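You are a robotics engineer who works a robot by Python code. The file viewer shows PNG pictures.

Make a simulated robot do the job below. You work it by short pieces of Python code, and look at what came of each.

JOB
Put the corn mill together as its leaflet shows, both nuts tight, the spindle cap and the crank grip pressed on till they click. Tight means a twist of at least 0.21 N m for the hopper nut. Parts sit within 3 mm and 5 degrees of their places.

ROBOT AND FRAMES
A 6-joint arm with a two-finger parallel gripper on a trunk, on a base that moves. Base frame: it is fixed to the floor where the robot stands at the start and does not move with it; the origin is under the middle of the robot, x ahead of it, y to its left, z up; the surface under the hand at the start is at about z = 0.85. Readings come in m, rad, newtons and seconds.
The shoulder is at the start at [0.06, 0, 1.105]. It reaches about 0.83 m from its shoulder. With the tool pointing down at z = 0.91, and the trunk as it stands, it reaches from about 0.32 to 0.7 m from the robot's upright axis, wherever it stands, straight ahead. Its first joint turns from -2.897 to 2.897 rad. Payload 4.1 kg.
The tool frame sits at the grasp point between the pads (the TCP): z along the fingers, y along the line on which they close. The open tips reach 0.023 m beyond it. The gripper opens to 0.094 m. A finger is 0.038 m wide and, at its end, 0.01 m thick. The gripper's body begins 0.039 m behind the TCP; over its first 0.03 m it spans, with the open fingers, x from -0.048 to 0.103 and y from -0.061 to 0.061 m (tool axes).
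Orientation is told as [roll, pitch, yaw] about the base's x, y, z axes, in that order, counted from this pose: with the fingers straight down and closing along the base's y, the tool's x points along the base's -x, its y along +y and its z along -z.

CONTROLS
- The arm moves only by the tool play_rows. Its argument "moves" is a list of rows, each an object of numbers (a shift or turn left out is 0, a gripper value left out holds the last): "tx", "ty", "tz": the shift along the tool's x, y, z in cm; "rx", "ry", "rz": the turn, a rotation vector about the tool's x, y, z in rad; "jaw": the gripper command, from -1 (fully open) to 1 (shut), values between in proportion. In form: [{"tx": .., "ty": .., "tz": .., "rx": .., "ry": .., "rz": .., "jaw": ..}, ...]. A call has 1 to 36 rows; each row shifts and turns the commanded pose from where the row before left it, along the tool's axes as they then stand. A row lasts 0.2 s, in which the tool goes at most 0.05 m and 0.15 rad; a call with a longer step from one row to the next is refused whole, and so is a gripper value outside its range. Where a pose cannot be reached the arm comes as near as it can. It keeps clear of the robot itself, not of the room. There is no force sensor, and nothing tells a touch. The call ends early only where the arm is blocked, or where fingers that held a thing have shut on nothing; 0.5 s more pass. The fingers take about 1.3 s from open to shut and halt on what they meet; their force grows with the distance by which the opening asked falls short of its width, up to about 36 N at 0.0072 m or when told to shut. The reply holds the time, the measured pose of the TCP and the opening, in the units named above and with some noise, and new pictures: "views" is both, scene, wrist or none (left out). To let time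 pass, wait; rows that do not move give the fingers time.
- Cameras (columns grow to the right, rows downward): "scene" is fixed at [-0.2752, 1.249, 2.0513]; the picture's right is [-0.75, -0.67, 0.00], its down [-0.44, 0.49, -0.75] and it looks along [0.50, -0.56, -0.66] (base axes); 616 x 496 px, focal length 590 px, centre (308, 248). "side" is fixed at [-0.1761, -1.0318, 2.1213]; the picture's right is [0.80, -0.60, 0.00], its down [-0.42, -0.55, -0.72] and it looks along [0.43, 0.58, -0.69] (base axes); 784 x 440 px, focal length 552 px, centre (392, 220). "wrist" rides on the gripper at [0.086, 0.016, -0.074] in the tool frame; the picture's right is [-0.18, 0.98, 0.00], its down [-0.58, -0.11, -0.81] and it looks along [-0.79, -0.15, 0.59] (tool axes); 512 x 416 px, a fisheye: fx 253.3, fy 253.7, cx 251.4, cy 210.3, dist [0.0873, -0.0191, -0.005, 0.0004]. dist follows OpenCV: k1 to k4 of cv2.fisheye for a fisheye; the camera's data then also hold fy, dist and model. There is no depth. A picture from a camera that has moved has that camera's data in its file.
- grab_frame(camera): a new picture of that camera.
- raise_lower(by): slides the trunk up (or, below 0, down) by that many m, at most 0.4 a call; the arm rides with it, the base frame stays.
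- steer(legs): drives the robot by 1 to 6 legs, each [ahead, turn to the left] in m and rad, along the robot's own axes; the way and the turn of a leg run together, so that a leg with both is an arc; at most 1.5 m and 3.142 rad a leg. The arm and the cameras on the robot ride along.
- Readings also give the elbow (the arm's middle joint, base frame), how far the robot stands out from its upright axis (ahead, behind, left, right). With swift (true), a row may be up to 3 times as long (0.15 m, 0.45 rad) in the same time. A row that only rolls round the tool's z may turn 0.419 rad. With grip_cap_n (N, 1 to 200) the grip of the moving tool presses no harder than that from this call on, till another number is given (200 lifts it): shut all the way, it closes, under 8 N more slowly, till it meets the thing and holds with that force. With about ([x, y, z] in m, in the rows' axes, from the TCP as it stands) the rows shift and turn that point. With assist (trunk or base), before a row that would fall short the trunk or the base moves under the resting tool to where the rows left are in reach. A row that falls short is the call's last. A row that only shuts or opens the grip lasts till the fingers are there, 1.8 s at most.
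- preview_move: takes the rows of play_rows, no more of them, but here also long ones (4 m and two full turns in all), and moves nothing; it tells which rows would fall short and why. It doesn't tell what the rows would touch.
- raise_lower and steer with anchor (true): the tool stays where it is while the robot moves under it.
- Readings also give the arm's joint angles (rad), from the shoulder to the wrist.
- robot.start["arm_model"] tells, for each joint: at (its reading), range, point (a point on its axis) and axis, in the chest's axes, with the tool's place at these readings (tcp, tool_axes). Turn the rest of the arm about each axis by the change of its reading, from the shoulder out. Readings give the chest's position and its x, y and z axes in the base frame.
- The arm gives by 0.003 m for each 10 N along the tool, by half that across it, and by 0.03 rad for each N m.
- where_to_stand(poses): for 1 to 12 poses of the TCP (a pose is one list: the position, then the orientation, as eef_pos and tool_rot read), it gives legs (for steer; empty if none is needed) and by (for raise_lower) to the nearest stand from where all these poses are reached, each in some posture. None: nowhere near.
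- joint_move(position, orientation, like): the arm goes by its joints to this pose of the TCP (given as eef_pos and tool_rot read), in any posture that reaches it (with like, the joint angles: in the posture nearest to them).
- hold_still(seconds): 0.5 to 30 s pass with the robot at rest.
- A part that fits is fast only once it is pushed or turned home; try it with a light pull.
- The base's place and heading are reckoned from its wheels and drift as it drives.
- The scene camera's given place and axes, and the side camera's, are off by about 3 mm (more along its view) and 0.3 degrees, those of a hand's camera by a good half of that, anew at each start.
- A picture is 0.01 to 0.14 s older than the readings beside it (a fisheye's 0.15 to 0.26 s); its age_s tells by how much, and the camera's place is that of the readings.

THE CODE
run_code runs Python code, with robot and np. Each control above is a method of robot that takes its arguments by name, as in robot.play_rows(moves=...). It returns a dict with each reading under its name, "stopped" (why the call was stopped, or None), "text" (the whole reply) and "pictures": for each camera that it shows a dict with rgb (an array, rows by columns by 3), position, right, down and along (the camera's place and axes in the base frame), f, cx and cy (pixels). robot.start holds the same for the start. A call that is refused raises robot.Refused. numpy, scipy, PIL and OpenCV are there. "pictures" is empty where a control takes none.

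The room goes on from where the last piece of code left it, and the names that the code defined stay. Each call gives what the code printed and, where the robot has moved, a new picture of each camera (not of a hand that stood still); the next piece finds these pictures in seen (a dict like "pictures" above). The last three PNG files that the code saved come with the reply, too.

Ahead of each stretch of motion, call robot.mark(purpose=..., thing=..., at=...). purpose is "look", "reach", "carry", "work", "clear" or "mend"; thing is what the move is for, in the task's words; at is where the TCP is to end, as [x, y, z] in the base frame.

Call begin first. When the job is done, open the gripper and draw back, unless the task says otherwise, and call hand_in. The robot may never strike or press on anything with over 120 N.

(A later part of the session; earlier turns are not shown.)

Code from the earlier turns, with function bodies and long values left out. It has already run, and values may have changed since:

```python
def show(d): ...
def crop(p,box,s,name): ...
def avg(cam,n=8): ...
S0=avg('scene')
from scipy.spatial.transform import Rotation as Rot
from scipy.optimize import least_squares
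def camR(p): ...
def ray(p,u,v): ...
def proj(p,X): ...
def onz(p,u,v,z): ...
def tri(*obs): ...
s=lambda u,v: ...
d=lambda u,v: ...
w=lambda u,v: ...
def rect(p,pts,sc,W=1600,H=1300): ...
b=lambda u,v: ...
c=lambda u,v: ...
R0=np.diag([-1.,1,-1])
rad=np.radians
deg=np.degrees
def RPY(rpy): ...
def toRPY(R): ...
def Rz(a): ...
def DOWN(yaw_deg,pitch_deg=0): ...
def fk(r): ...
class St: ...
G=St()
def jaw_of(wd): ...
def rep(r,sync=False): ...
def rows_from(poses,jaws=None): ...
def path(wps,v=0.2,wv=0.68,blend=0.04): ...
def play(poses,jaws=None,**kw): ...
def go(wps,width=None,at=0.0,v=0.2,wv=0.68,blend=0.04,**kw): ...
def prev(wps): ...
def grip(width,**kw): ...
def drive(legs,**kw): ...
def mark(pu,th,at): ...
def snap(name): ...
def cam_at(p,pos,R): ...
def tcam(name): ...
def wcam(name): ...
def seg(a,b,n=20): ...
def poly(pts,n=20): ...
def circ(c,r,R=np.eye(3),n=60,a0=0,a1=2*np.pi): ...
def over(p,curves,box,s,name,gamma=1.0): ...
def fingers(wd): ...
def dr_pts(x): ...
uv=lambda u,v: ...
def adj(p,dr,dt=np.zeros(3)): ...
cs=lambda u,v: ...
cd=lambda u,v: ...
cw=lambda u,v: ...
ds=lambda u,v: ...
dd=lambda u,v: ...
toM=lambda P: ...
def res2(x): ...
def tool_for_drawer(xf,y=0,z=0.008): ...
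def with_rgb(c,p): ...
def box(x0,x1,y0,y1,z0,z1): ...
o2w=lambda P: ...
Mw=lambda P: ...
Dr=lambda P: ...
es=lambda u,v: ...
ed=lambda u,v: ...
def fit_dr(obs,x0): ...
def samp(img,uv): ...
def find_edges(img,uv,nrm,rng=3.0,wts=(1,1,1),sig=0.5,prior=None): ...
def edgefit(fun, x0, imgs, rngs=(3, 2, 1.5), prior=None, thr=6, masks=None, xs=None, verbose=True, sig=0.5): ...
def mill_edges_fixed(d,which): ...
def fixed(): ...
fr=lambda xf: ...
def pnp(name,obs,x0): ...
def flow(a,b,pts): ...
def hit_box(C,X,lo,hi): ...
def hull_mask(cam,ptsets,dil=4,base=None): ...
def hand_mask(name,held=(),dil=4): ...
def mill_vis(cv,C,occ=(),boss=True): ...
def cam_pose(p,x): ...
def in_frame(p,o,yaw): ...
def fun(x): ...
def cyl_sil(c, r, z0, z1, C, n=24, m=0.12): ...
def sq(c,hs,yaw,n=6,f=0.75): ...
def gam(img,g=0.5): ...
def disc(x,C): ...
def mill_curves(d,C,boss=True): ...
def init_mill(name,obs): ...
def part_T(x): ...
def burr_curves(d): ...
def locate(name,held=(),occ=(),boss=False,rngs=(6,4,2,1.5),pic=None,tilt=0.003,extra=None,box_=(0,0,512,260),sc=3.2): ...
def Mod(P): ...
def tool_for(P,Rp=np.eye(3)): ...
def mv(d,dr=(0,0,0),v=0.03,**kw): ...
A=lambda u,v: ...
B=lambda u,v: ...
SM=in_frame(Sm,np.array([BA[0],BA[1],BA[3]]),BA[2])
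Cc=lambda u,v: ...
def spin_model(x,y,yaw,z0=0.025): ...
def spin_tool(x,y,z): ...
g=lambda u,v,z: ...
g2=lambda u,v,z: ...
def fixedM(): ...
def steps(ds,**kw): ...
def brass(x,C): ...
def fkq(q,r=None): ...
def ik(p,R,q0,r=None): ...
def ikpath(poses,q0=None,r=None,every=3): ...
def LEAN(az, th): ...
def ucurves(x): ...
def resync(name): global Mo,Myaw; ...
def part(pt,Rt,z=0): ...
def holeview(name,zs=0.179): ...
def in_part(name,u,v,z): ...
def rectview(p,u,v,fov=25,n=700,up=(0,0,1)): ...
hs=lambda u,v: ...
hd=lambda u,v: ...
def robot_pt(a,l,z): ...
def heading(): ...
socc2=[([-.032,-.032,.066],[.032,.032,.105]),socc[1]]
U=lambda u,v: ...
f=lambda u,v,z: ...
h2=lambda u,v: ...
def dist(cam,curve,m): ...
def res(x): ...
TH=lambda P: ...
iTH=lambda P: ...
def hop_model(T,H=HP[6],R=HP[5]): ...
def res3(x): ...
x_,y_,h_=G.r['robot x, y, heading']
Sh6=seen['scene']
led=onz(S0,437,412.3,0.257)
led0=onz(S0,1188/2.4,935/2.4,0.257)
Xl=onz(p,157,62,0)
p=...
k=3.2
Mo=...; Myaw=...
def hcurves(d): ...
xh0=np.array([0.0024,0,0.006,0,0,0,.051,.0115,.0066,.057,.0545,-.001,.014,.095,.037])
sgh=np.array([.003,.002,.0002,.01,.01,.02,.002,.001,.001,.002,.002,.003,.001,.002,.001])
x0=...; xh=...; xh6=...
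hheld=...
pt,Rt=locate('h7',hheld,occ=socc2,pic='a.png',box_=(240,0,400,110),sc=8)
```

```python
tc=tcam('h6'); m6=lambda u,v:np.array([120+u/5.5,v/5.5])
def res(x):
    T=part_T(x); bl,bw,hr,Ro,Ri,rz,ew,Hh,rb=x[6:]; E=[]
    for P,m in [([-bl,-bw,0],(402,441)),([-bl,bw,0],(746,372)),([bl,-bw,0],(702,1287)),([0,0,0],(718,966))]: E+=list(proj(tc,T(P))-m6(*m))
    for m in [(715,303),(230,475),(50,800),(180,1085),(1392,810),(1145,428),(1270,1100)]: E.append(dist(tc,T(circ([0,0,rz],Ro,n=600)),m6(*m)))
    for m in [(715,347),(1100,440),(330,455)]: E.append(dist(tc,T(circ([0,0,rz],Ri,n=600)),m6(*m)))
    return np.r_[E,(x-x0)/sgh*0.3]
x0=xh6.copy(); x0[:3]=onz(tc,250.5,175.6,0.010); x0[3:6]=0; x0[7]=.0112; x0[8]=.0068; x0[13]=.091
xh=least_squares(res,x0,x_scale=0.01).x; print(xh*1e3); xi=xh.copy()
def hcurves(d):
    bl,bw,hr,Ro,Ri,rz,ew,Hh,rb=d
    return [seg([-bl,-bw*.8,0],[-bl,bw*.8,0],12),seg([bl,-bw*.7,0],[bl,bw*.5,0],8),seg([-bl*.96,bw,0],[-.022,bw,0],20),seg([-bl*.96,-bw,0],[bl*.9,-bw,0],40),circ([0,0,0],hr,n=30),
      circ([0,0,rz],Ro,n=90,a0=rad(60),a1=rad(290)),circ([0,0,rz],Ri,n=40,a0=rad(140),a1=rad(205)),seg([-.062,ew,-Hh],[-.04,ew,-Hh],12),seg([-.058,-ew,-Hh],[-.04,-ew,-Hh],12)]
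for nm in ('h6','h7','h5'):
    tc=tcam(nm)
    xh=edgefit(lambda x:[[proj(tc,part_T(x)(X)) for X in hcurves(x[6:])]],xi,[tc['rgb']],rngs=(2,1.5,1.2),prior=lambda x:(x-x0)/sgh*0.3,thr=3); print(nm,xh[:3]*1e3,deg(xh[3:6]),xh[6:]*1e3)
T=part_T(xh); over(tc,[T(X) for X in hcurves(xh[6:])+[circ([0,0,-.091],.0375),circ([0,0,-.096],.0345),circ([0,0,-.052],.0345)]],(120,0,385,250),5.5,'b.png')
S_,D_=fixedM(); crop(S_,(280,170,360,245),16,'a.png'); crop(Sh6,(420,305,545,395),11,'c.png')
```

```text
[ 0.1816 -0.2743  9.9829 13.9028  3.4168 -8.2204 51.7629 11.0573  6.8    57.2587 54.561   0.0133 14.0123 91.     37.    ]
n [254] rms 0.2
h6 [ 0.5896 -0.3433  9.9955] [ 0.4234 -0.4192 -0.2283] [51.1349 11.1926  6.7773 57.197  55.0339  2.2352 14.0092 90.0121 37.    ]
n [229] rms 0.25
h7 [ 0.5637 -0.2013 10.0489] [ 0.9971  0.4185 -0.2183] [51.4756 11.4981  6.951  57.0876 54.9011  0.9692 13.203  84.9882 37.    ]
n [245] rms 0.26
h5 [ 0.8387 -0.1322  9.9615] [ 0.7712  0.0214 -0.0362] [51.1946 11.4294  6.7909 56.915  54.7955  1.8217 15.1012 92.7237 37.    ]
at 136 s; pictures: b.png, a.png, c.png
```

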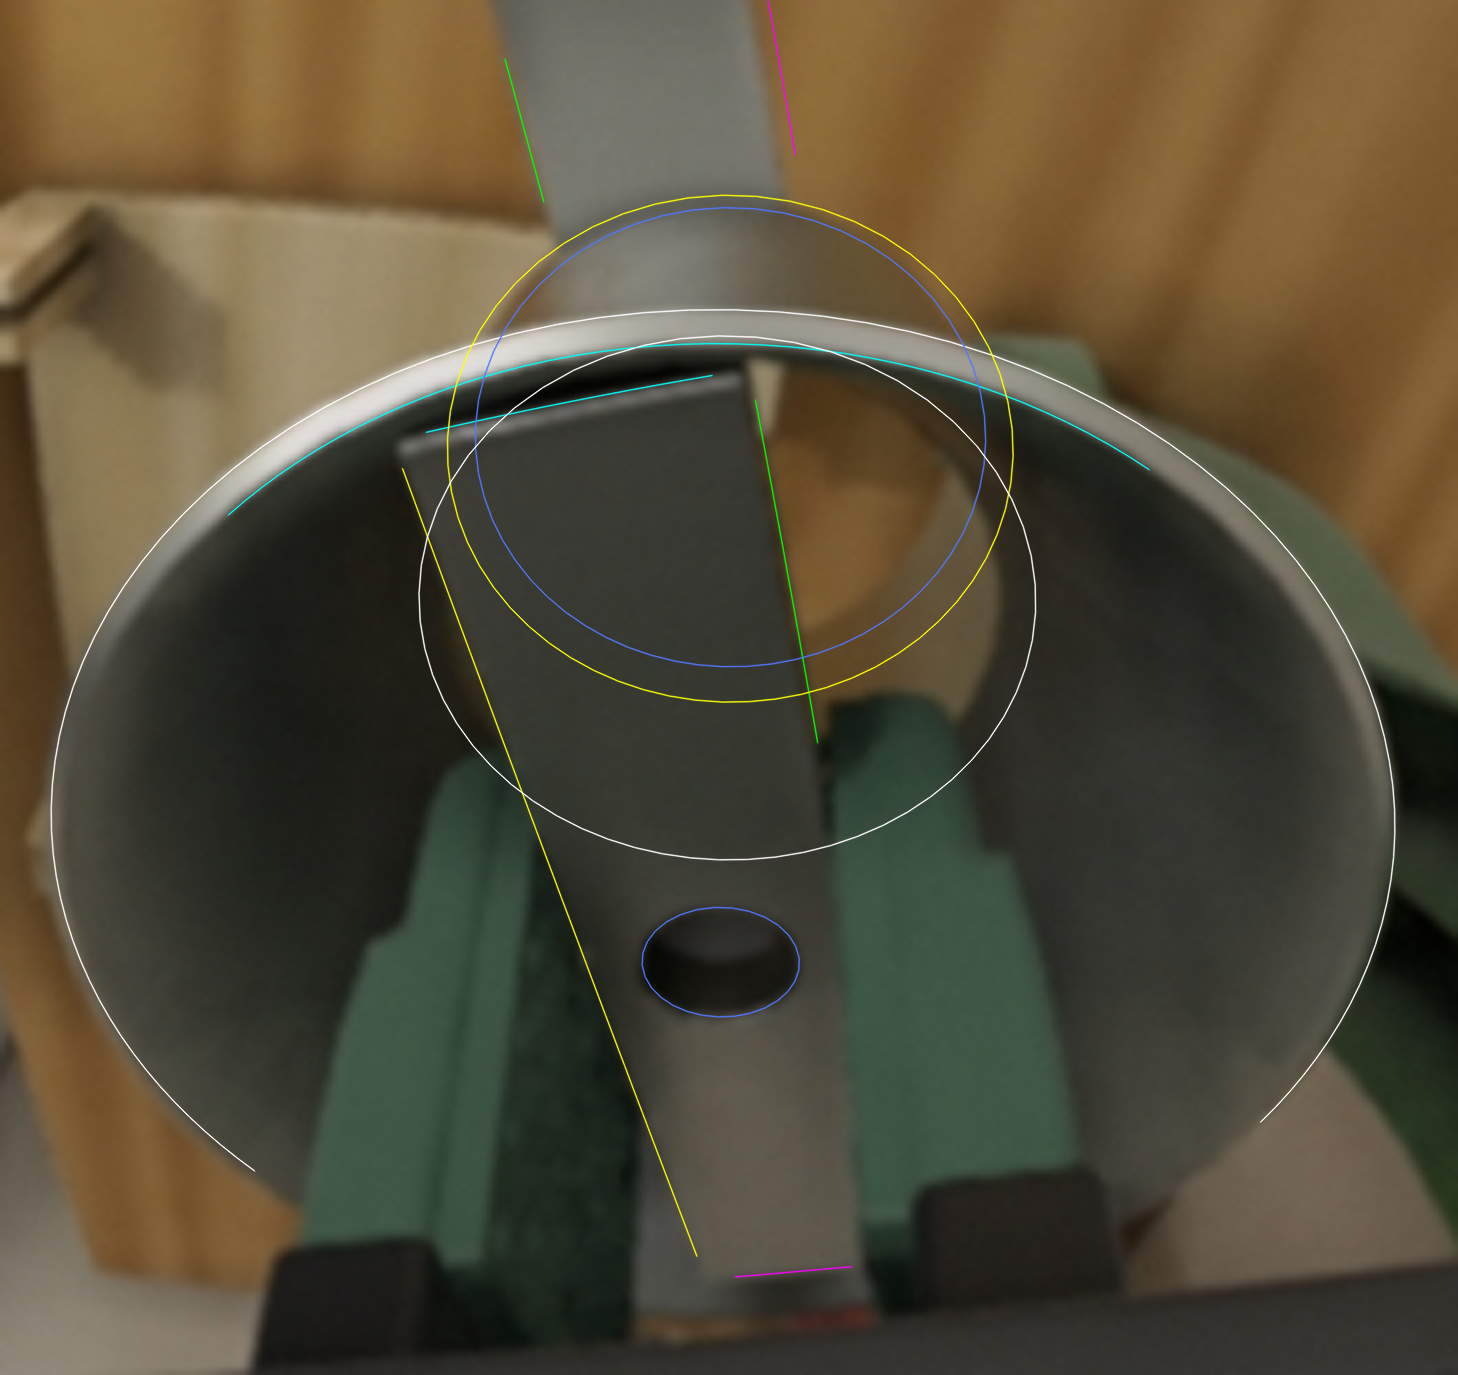

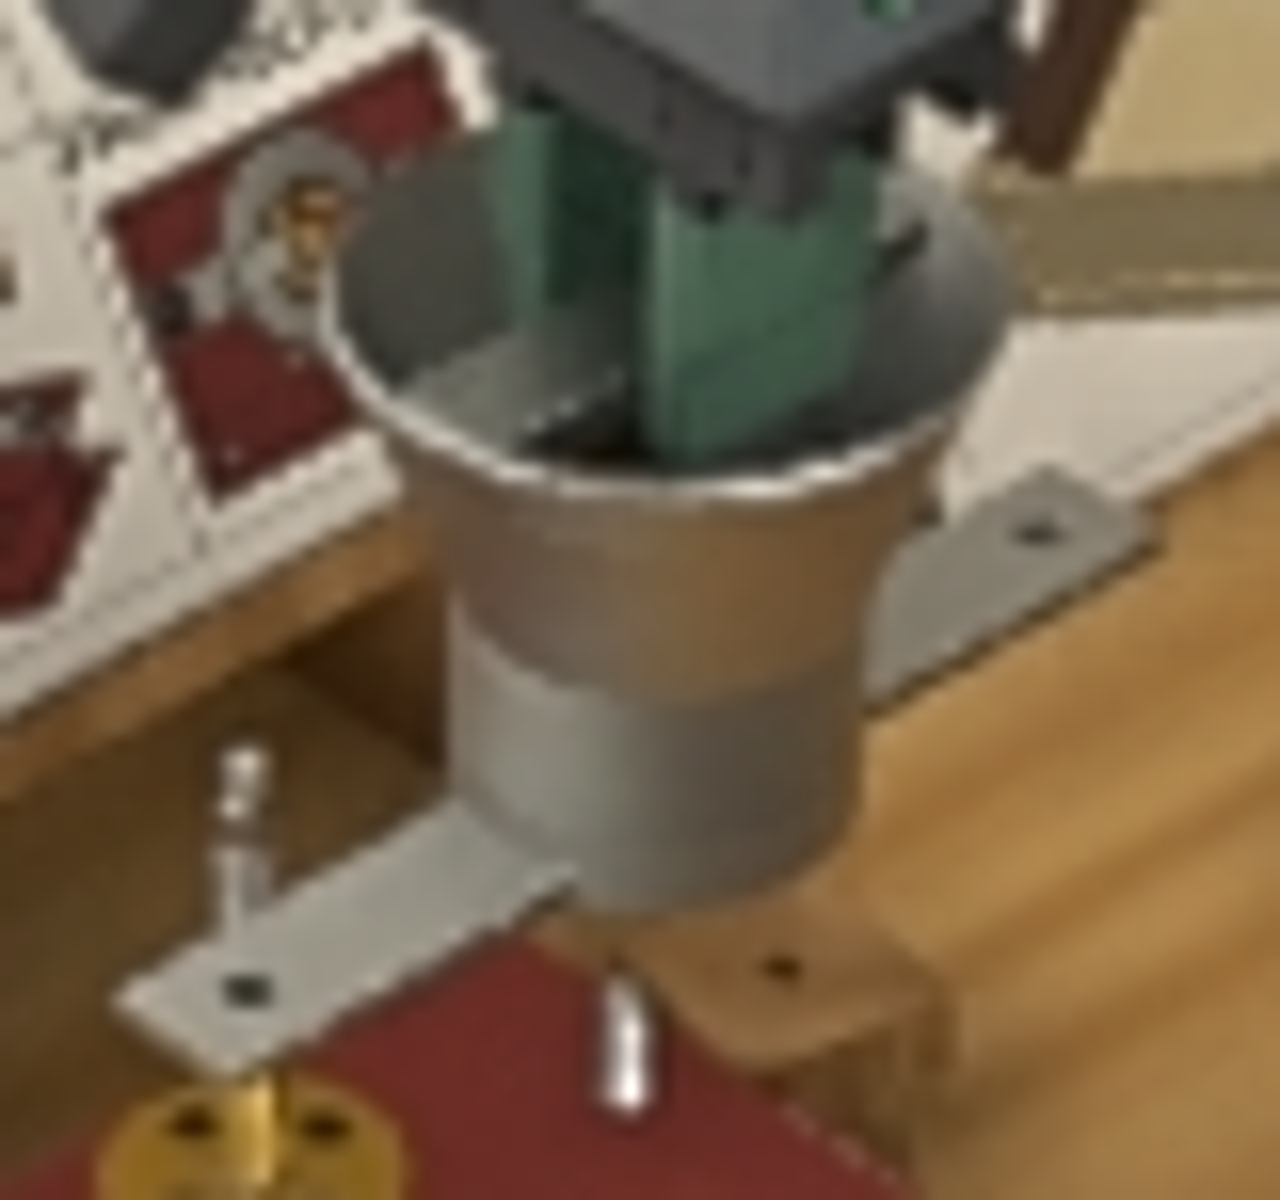

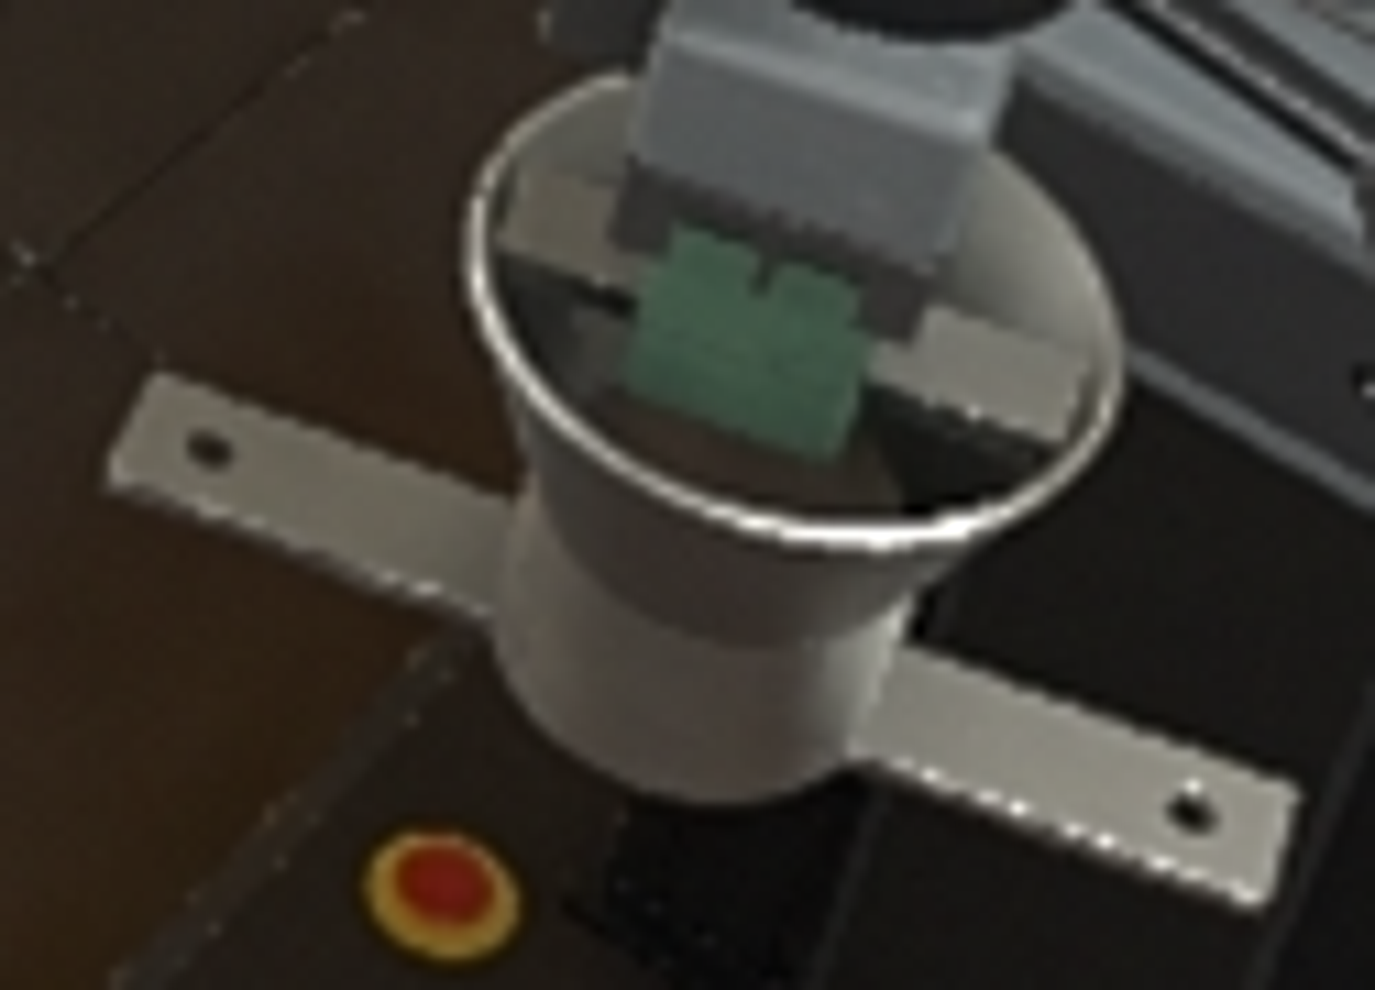

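```python
print(flow('h4','h5',[(255,68),(262,38)]),flow('h5','h7',[(255,68),(193,81)]))
def hc2(d,nm):
    out=hcurves(d[:9]); Hh=d[7]; rb=d[8]; ri,zn=d[9:11]
    if nm=='h6': return out
    return [out[3],out[4],out[7],out[8],circ([0,0,-Hh-.005],rb,n=14,a0=rad(115),a1=rad(150)),circ([0,0,-Hh-.005],rb,n=10,a0=rad(207),a1=rad(228)),circ([0,0,-Hh-.005],ri,n=20,a0=rad(15),a1=rad(65)),circ([0,0,zn],ri,n=20,a0=rad(50),a1=rad(110))]
x0=np.r_[.0006,-.0003,.010,0,0,0,.0511,.0112,.0068,.0572,.055,.002,.014,.091,.0335,.030,-.054]; sg=np.r_[.003,.002,.002,.005,.005,.02,.002,.001,.001,.002,.002,.003,.001,.005,.002,.002,.005]
t6,t5=tcam('h6'),tcam('h5')
xh=edgefit(lambda x:[[proj(t_,part_T(x)(X)) for X in hc2(x[6:],n_)] for t_,n_ in ((t6,'h6'),(t5,'h5'))],x0,[t6['rgb'],t5['rgb']],rngs=(3,2,1.5,1.2),prior=lambda x:np.r_[(x-x0)/sg*0.3,(x[2]+x[13]-0.101)/0.0002],thr=2); print(xh[:3]*1e3,deg(xh[3:6]),xh[6:]*1e3,G.sd[:6]*1e3)
T=part_T(xh); over(t5,[T(X) for X in hc2(xh[6:],'h5')],(180,0,320,150),8,'b.png')
hR=R0@Rot.from_rotvec(xh[3:6]).as_matrix()@Rz(np.pi/2); hp=T([0,0,-xh[13]-.005]); HH=xh[13]+.005; print(hp,HH)
Tm=lambda P:pt+(hp+np.array(P)@hR.T)@Rt.T
print('ear holes pred',(proj(SM,Tm([[0,.0927,.005],[0,-.0927,.005]]))-[280,170])*16,'spindle',(proj(SM,np.array([.0004,0,.1995]))-[280,170])*16)
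```

```text
[[ 9.0045 -0.7809]
 [ 4.1944 10.4329]] [[ 2.6467  0.7406]
 [-1.3571  0.9394]]
n [251, 153] rms 0.23
[2.3677 0.0343 8.3276] [ 0.1763 -0.2171 -0.0826] [ 50.1163  10.9812   6.666   56.0253  53.9144   2.2244  14.0121  92.6738  34.7365  30.7748 -53.4487] [0.1257 0.028  0.1217 0.329  1.1535 0.5448]
[0.002  0.0003 0.106 ] 0.09767380883787348
ear holes pred [[ 239.1975 1013.0808]
 [1027.0951  550.6962]] spindle [247.4638 750.2708]
at 136 s; pictures: b.png
```

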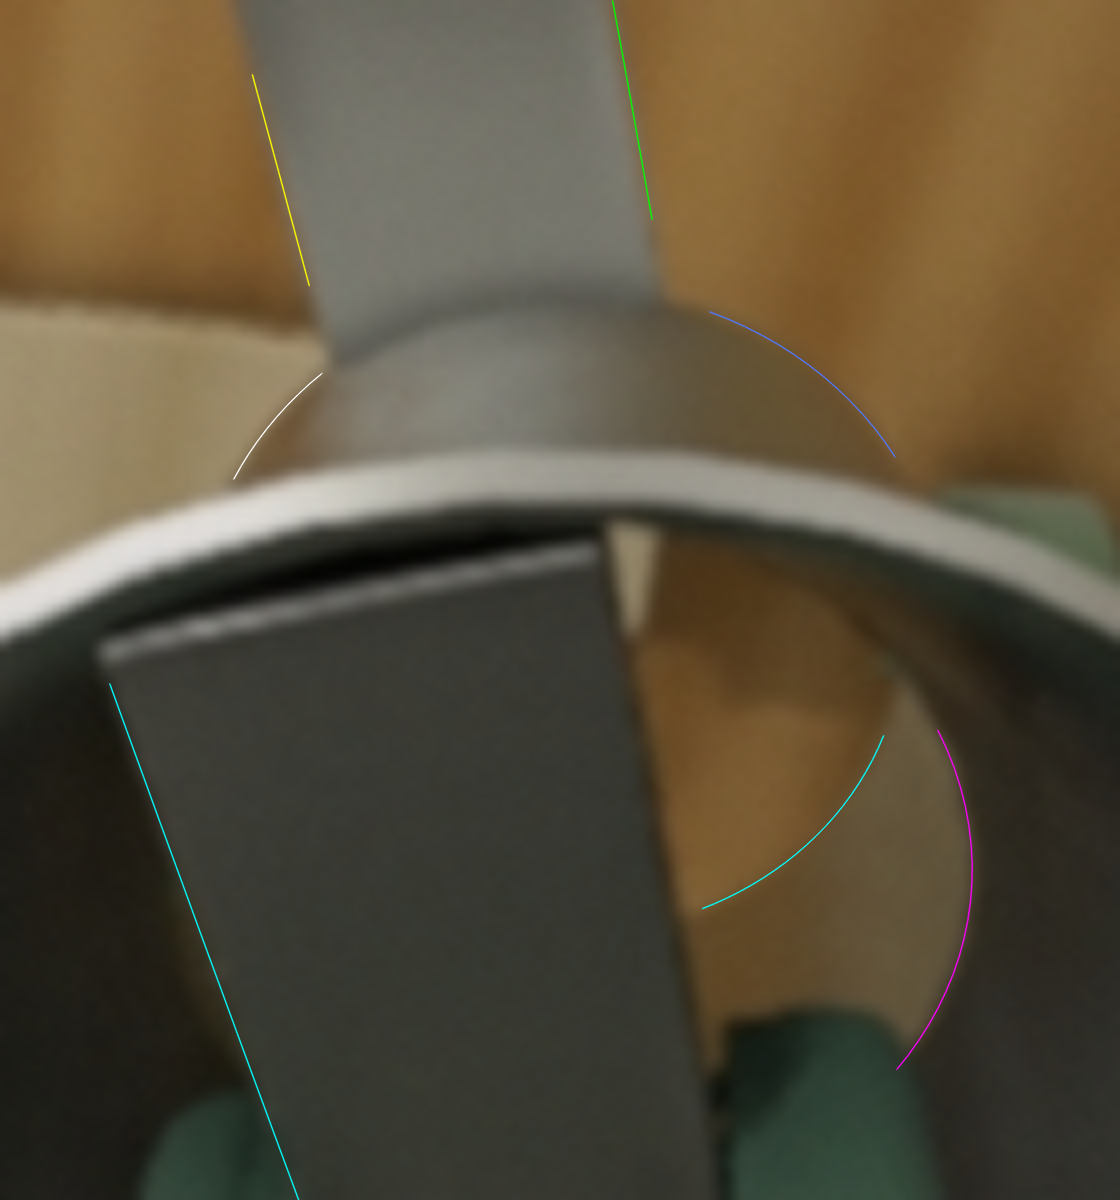

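```python
Myaw=rad(-5.5); Mo[2]=0.8495
p1,R1=tool_for([0,0,0.119])
go([(Mod(p1+[0,0,0.105]),Rz(Myaw)@R1),(Mod(p1),None,0.07)],v=0.1,blend=0.03)
snap('h8'); hheld=[T(circ([0,0,0],.057)),T(np.vstack([circ([0,0,-.098],.036),circ([0,0,-.05],.036)])),T(box(-.085,0,-.015,.015,-.098,-.093))]
pt,Rt=locate('h8',hheld,occ=socc2,pic='a.png'); part(pt,Rt)
def earview():
    S_,D_=fixedM()
    cv=[Tm(circ([0,s_*.0927,.005],.0048)) for s_ in (1,-1)]+[circ([0,s_*.0927,.091],.004) for s_ in (1,-1)]
    over(S_,cv,(255,195,335,280),14,'b.png'); over(D_,cv,(315,115,375,185),16,'c.png'); return S_,D_
S8,D8=earview()
```

```text
t 139.3 pos [0.6318 0.2936 1.0736] rpy [  0.11   0.17 -95.51] w 0.022 | err mm [-0.9 -1.8 -0.9] deg [-0.07 -0.29 -0.1 ] | fk-meas [0.5 0.2 0.7]
   q [ 60.7  44.    0.   69.9   0.2  65.9 106.4] base [0.0602, 0.13, 1.248] trunk [-0.585, 0.005]  
h8 cam in tool [ 0.0885  0.0145 -0.0747] [-38.78 -46.76  92.33]
n [56] rms 0.14
h8 tool in mill [  1.33  -3.78 226.66] [  0.06   0.14 -89.87] | seen-cmd [ 1.33 -1.38  1.67] [-0.08 -0.24  0.05] | seen-read [2.06 0.54 2.56] [-0.04  0.05  0.14]
part [  1.77  -1.53 120.66] [-0.08 -0.24  0.05]
at 139 s; pictures: scene, wrist, side, a.png, b.png, c.png
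```

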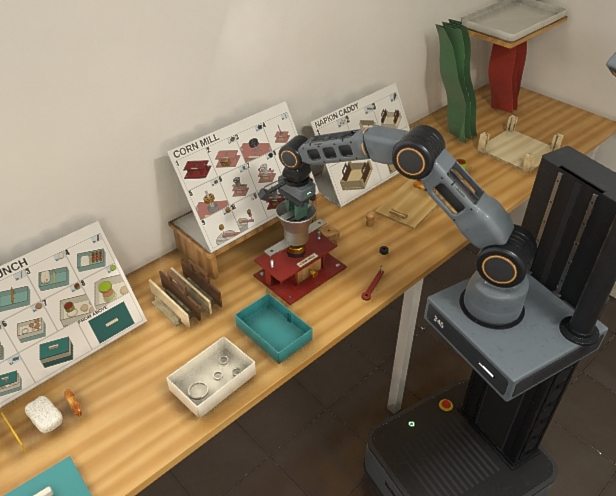

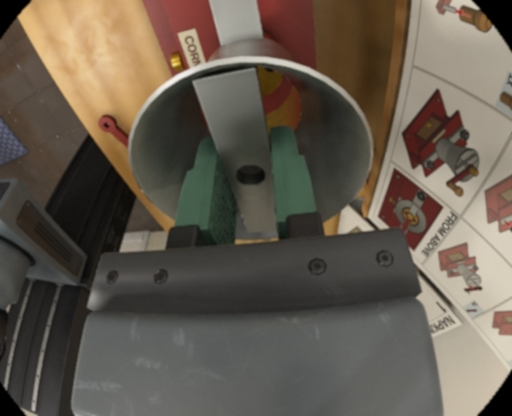

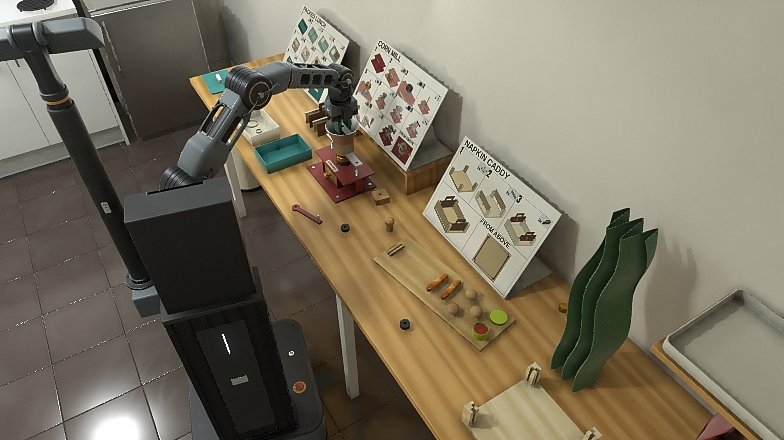

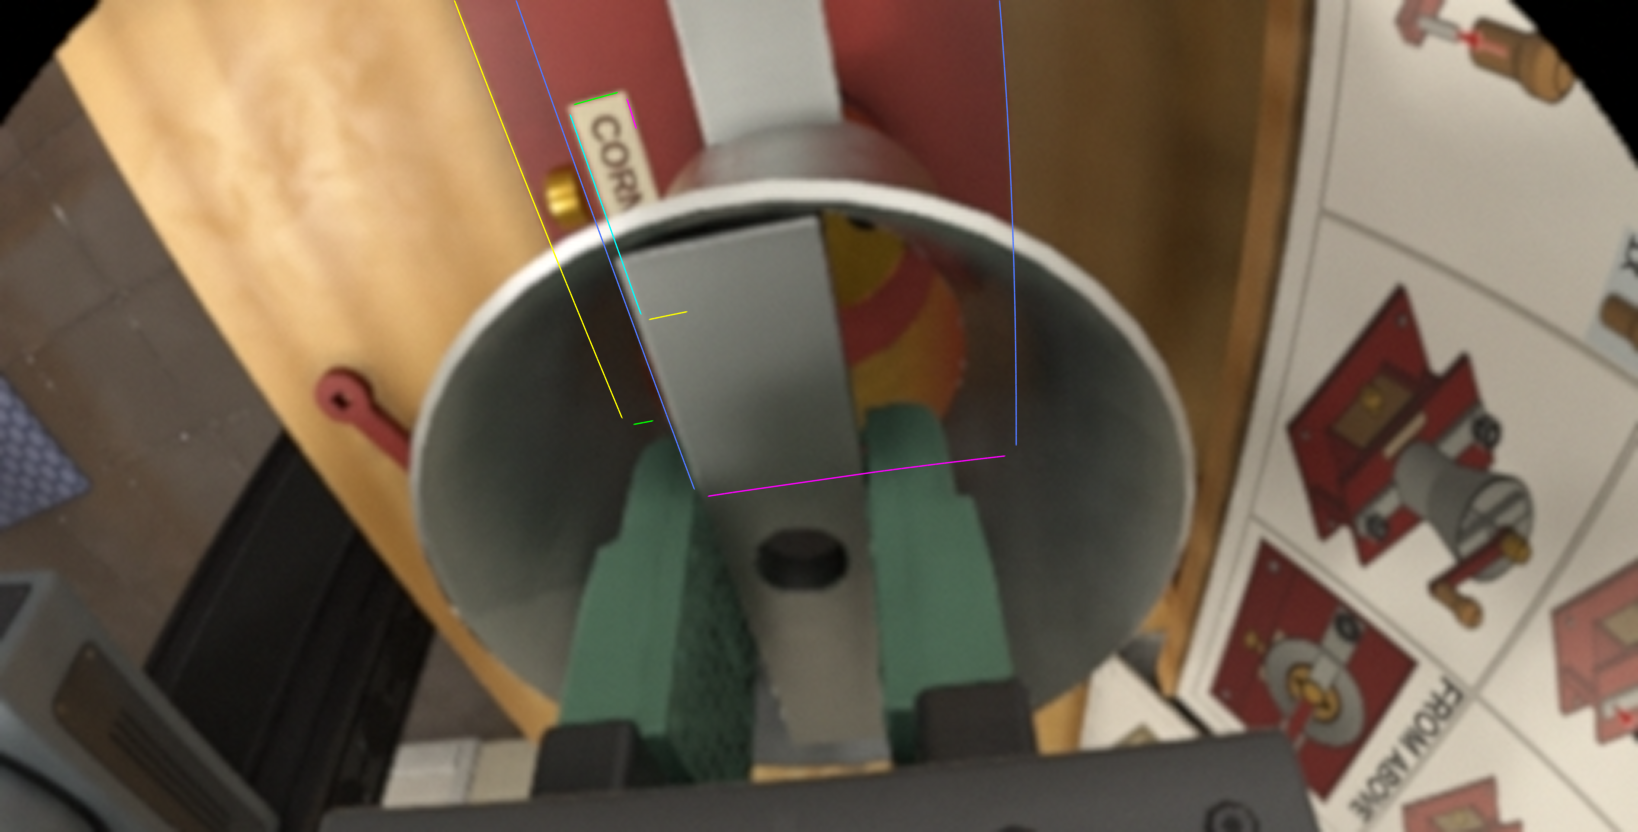

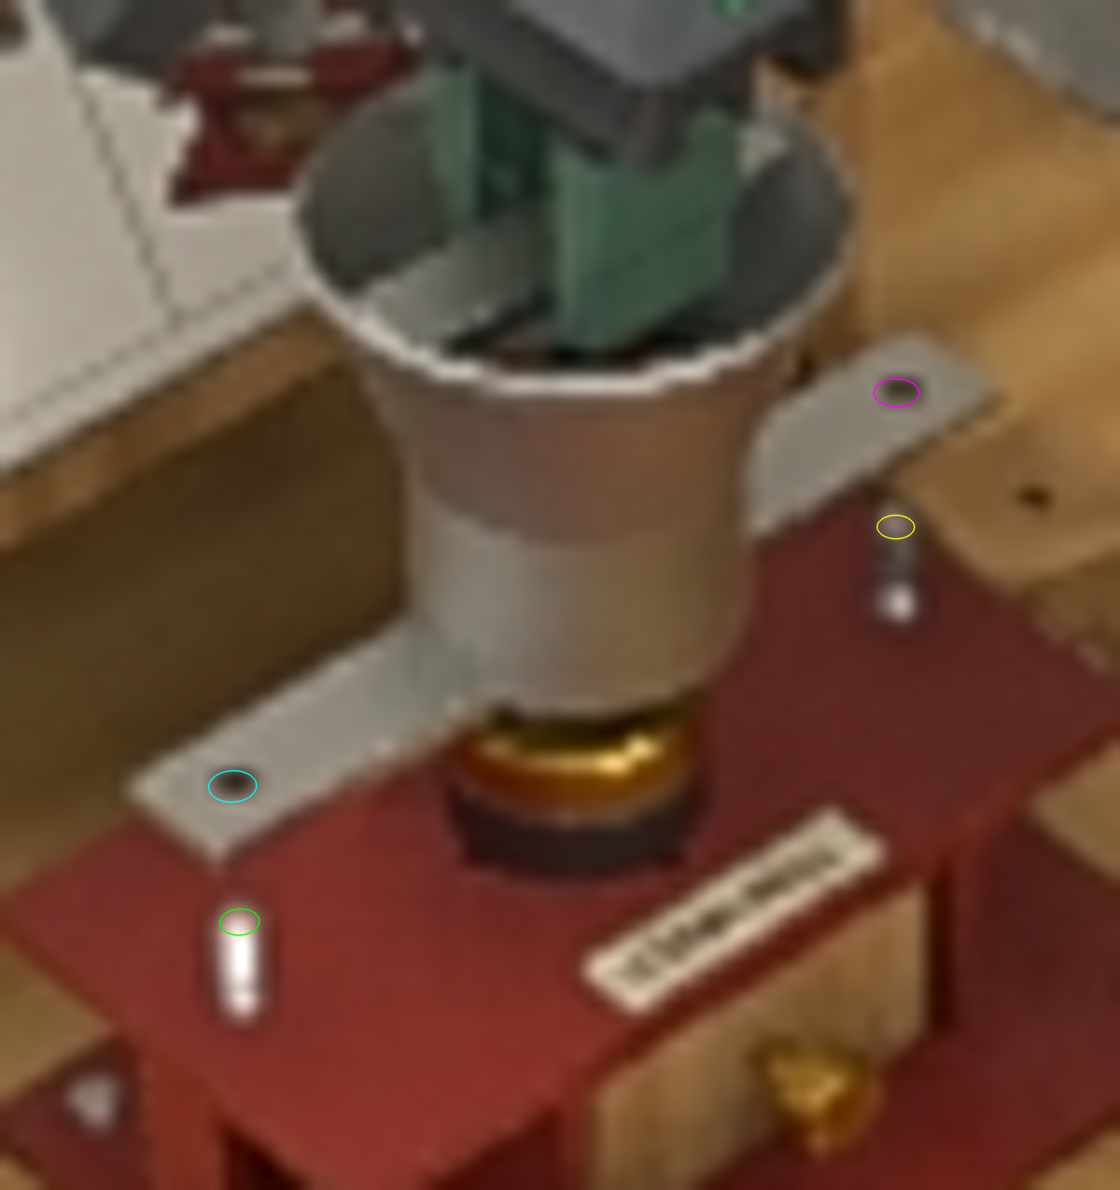

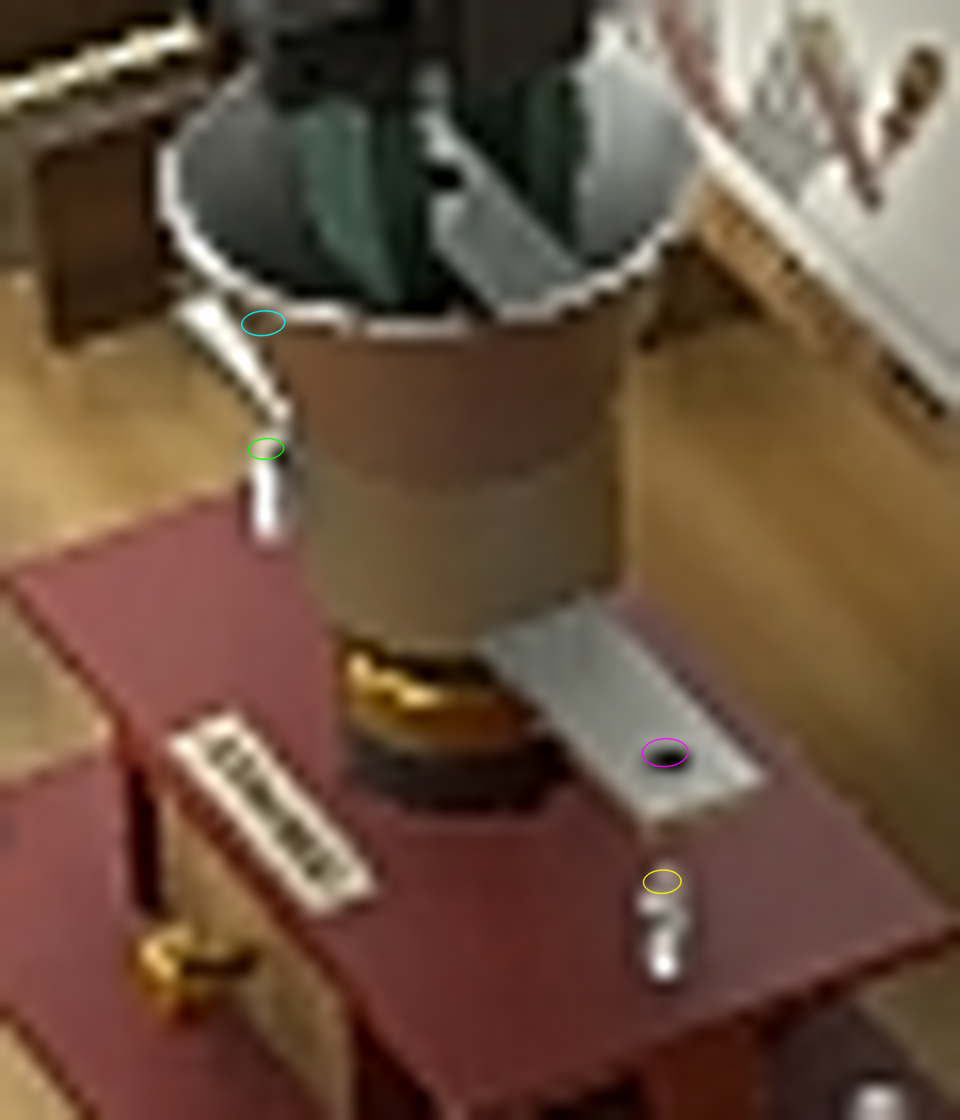

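```python
steps([[-1.0,1.0,-1],[-1.55,1.5,-3.5],[-1.55,1.5,-7.5],[-1.55,1.5,-12],[-1.55,1.5,-16.5],[-1.55,1.5,-20.5],[-1.55,1.5,-23.5],[-1.55,1.5,-25.5]])
snap('h9'); pt,Rt=locate('h9',hheld,occ=socc2); part(pt,Rt); c_=G.V['h9']['mcam']
over(c_,[circ([.0004,0,.1995],.0021),Tm(circ([0,0,HH],.0067))],(225,150,277,200),16,'a.png',0.7); S9,D9=earview()
```

```text
t 141.2 pos [0.6311 0.2971 1.0486] rpy [  0.11   0.17 -95.51] w 0.022 | err mm [-0.2  0.  -0.4] deg [-0.07 -0.29 -0.1 ] | fk-meas [-0.6 -1.9  0.4]
   q [ 60.5  45.5   0.   71.8   0.2  62.5 106.6] base [0.0602, 0.13, 1.248] trunk [-0.585, 0.005]  
h9 cam in tool [ 0.0859  0.0158 -0.0733] [-38.88 -46.8   92.31]
n [46] rms 0.08
h9 tool in mill [ -0.59  -2.27 200.05] [  0.06   0.18 -90.1 ] | seen-cmd [ 0.96 -1.37  0.56] [-0.04 -0.24 -0.18] | seen-read [ 1.17 -1.36  0.95] [ 0.01  0.05 -0.09]
part [-0.13  0.06 94.05] [-0.04 -0.24 -0.18]
at 141 s; pictures: scene, wrist, side, a.png, b.png, c.png
```

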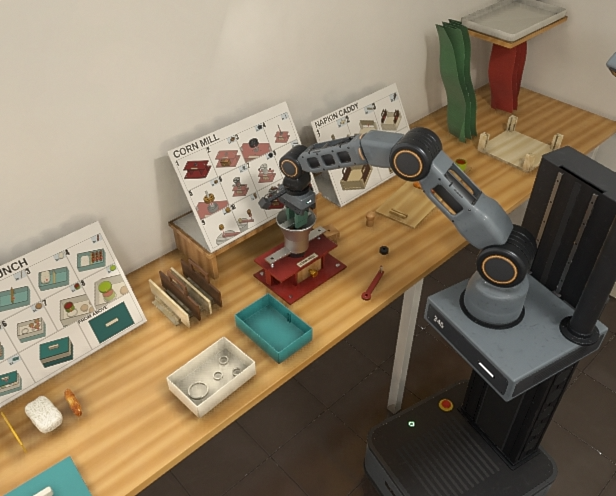

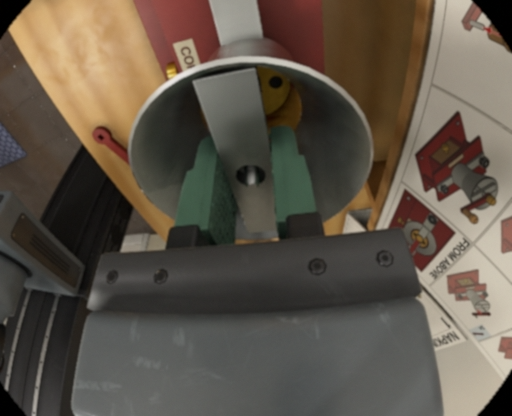

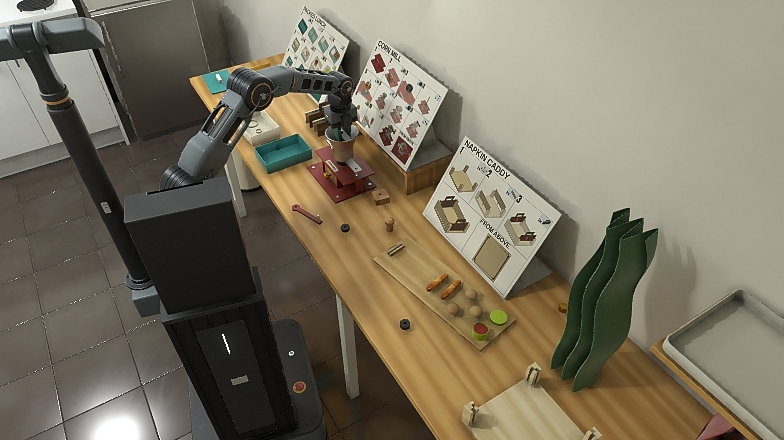

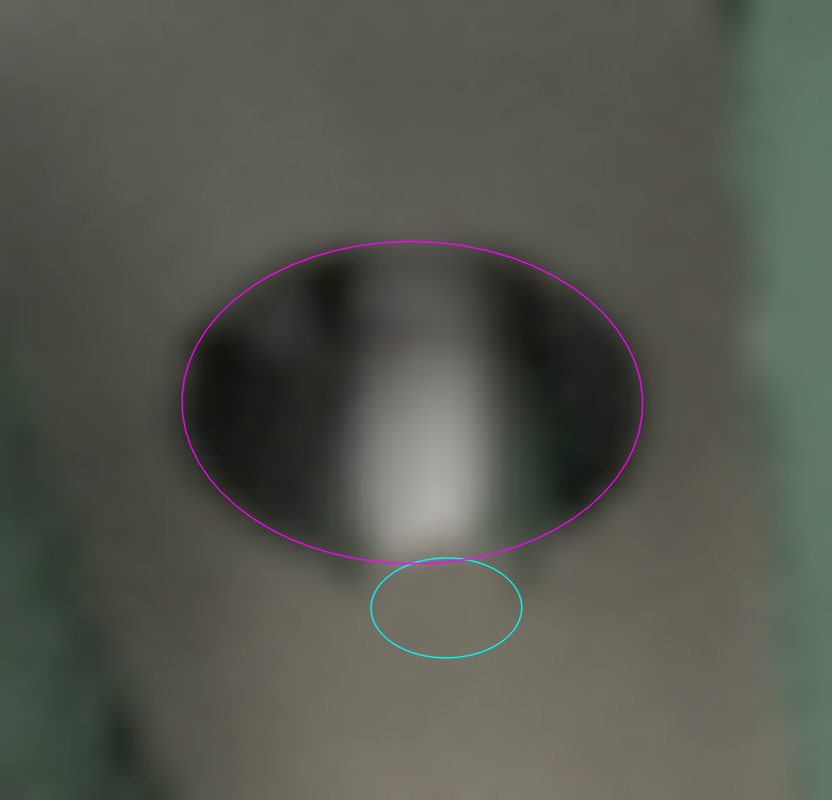

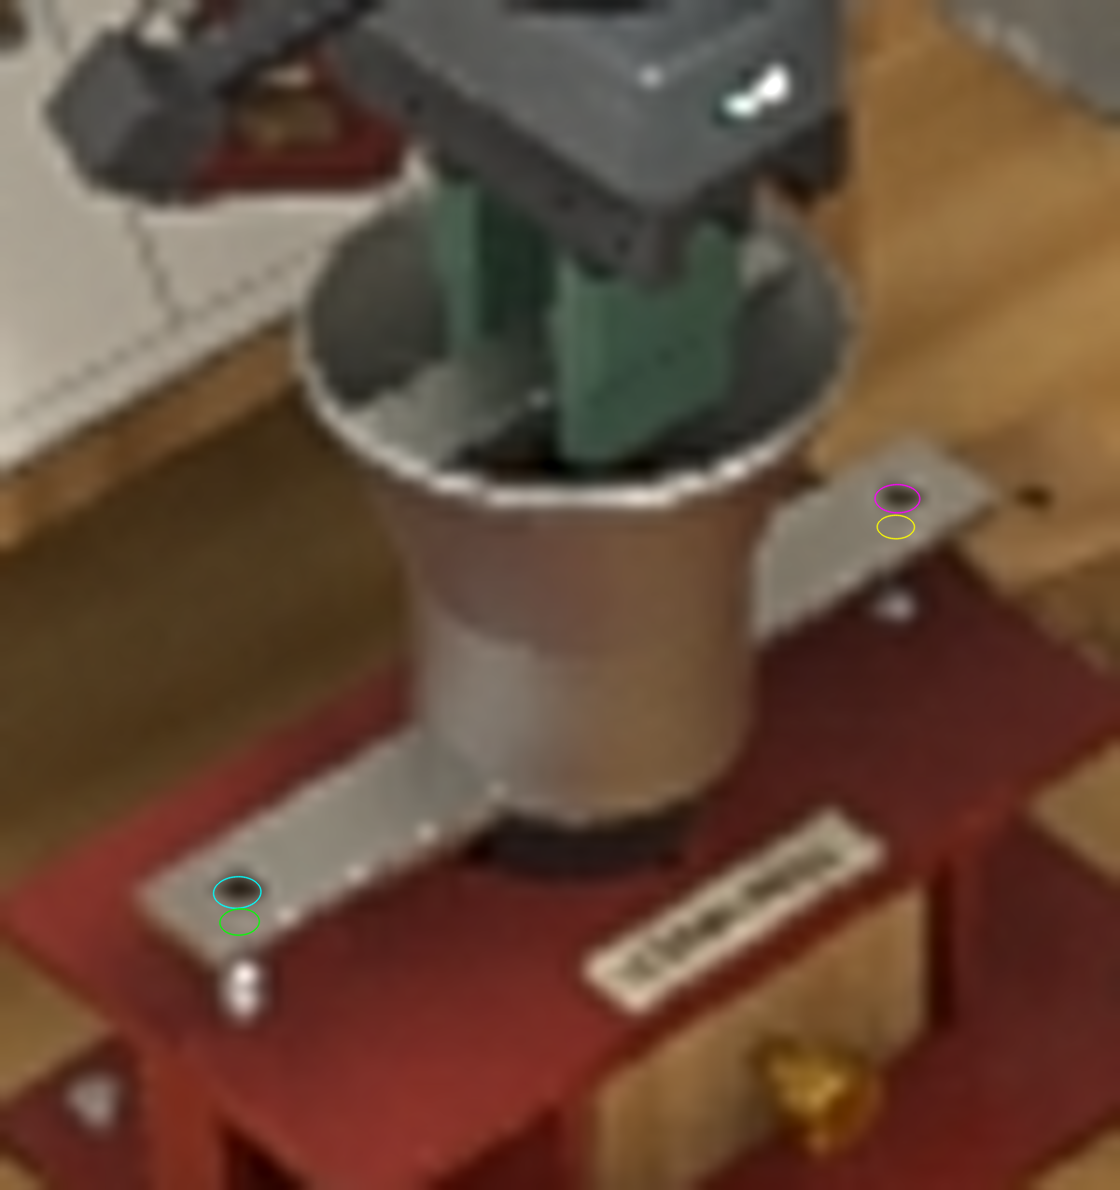

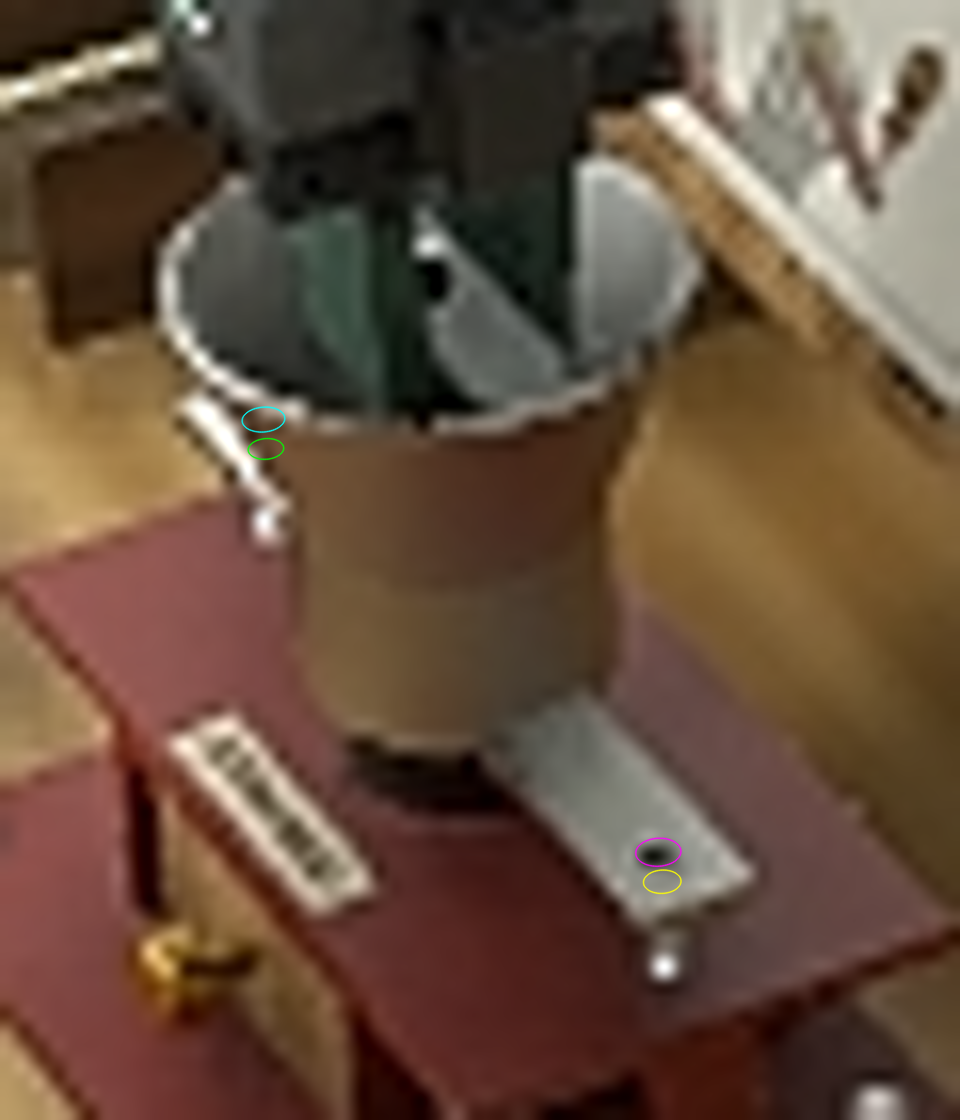

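```python
import inspect
print(G.p, toRPY(G.R), G.r['eef_pos'])
print([k for k in G.r.keys()])
```

```text
[0.6313 0.2971 1.049 ] [-0.0031  0.0038 -1.6654] [0.6311, 0.2971, 1.0486]
['stopped', 'text', 'time_s', 'eef_pos', 'tool_rot', 'grip_width', 'joint angles', 'elbow', "joints allow a turn about the tool's z of", 'trunk travel left (down, up)', 'robot x, y, heading', 'stands out', 'chest position', 'chest axes', 'pictures']
at 141 s; pictures: none, as the robot has not moved
```

```python
mv([0.3,0,-7],(0,0,0.2),v=0.015)
snap('h10'); pt,Rt=locate('h10',hheld,occ=socc2,pic='a.png'); part(pt,Rt); _=earview()
```

```text
t 142.4 pos [0.631  0.2964 1.0419] rpy [  0.11   0.17 -95.51] w 0.022 | err mm [-0.6 -0.7 -0.1] deg [-0.07 -0.29 -0.3 ] | fk-meas [-0.  -1.1  0.3]
   q [ 60.5  46.2   0.   71.8   0.2  61.9 106.6] base [0.0602, 0.13, 1.248] trunk [-0.585, 0.005]  
h10 cam in tool [ 0.0862  0.0164 -0.0742] [-38.74 -46.78  92.31]
n [48] rms 0.1
h10 tool in mill [ -0.5   -2.38 192.87] [  0.01   0.16 -90.07] | seen-cmd [ 0.75 -1.48  0.38] [-0.06 -0.19 -0.35] | seen-read [ 1.3  -0.77  0.47] [-0.01  0.1  -0.06]
part [-0.14 -0.09 86.88] [-0.06 -0.19 -0.15]
at 142 s; pictures: scene, wrist, side, a.png, b.png, c.png
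```

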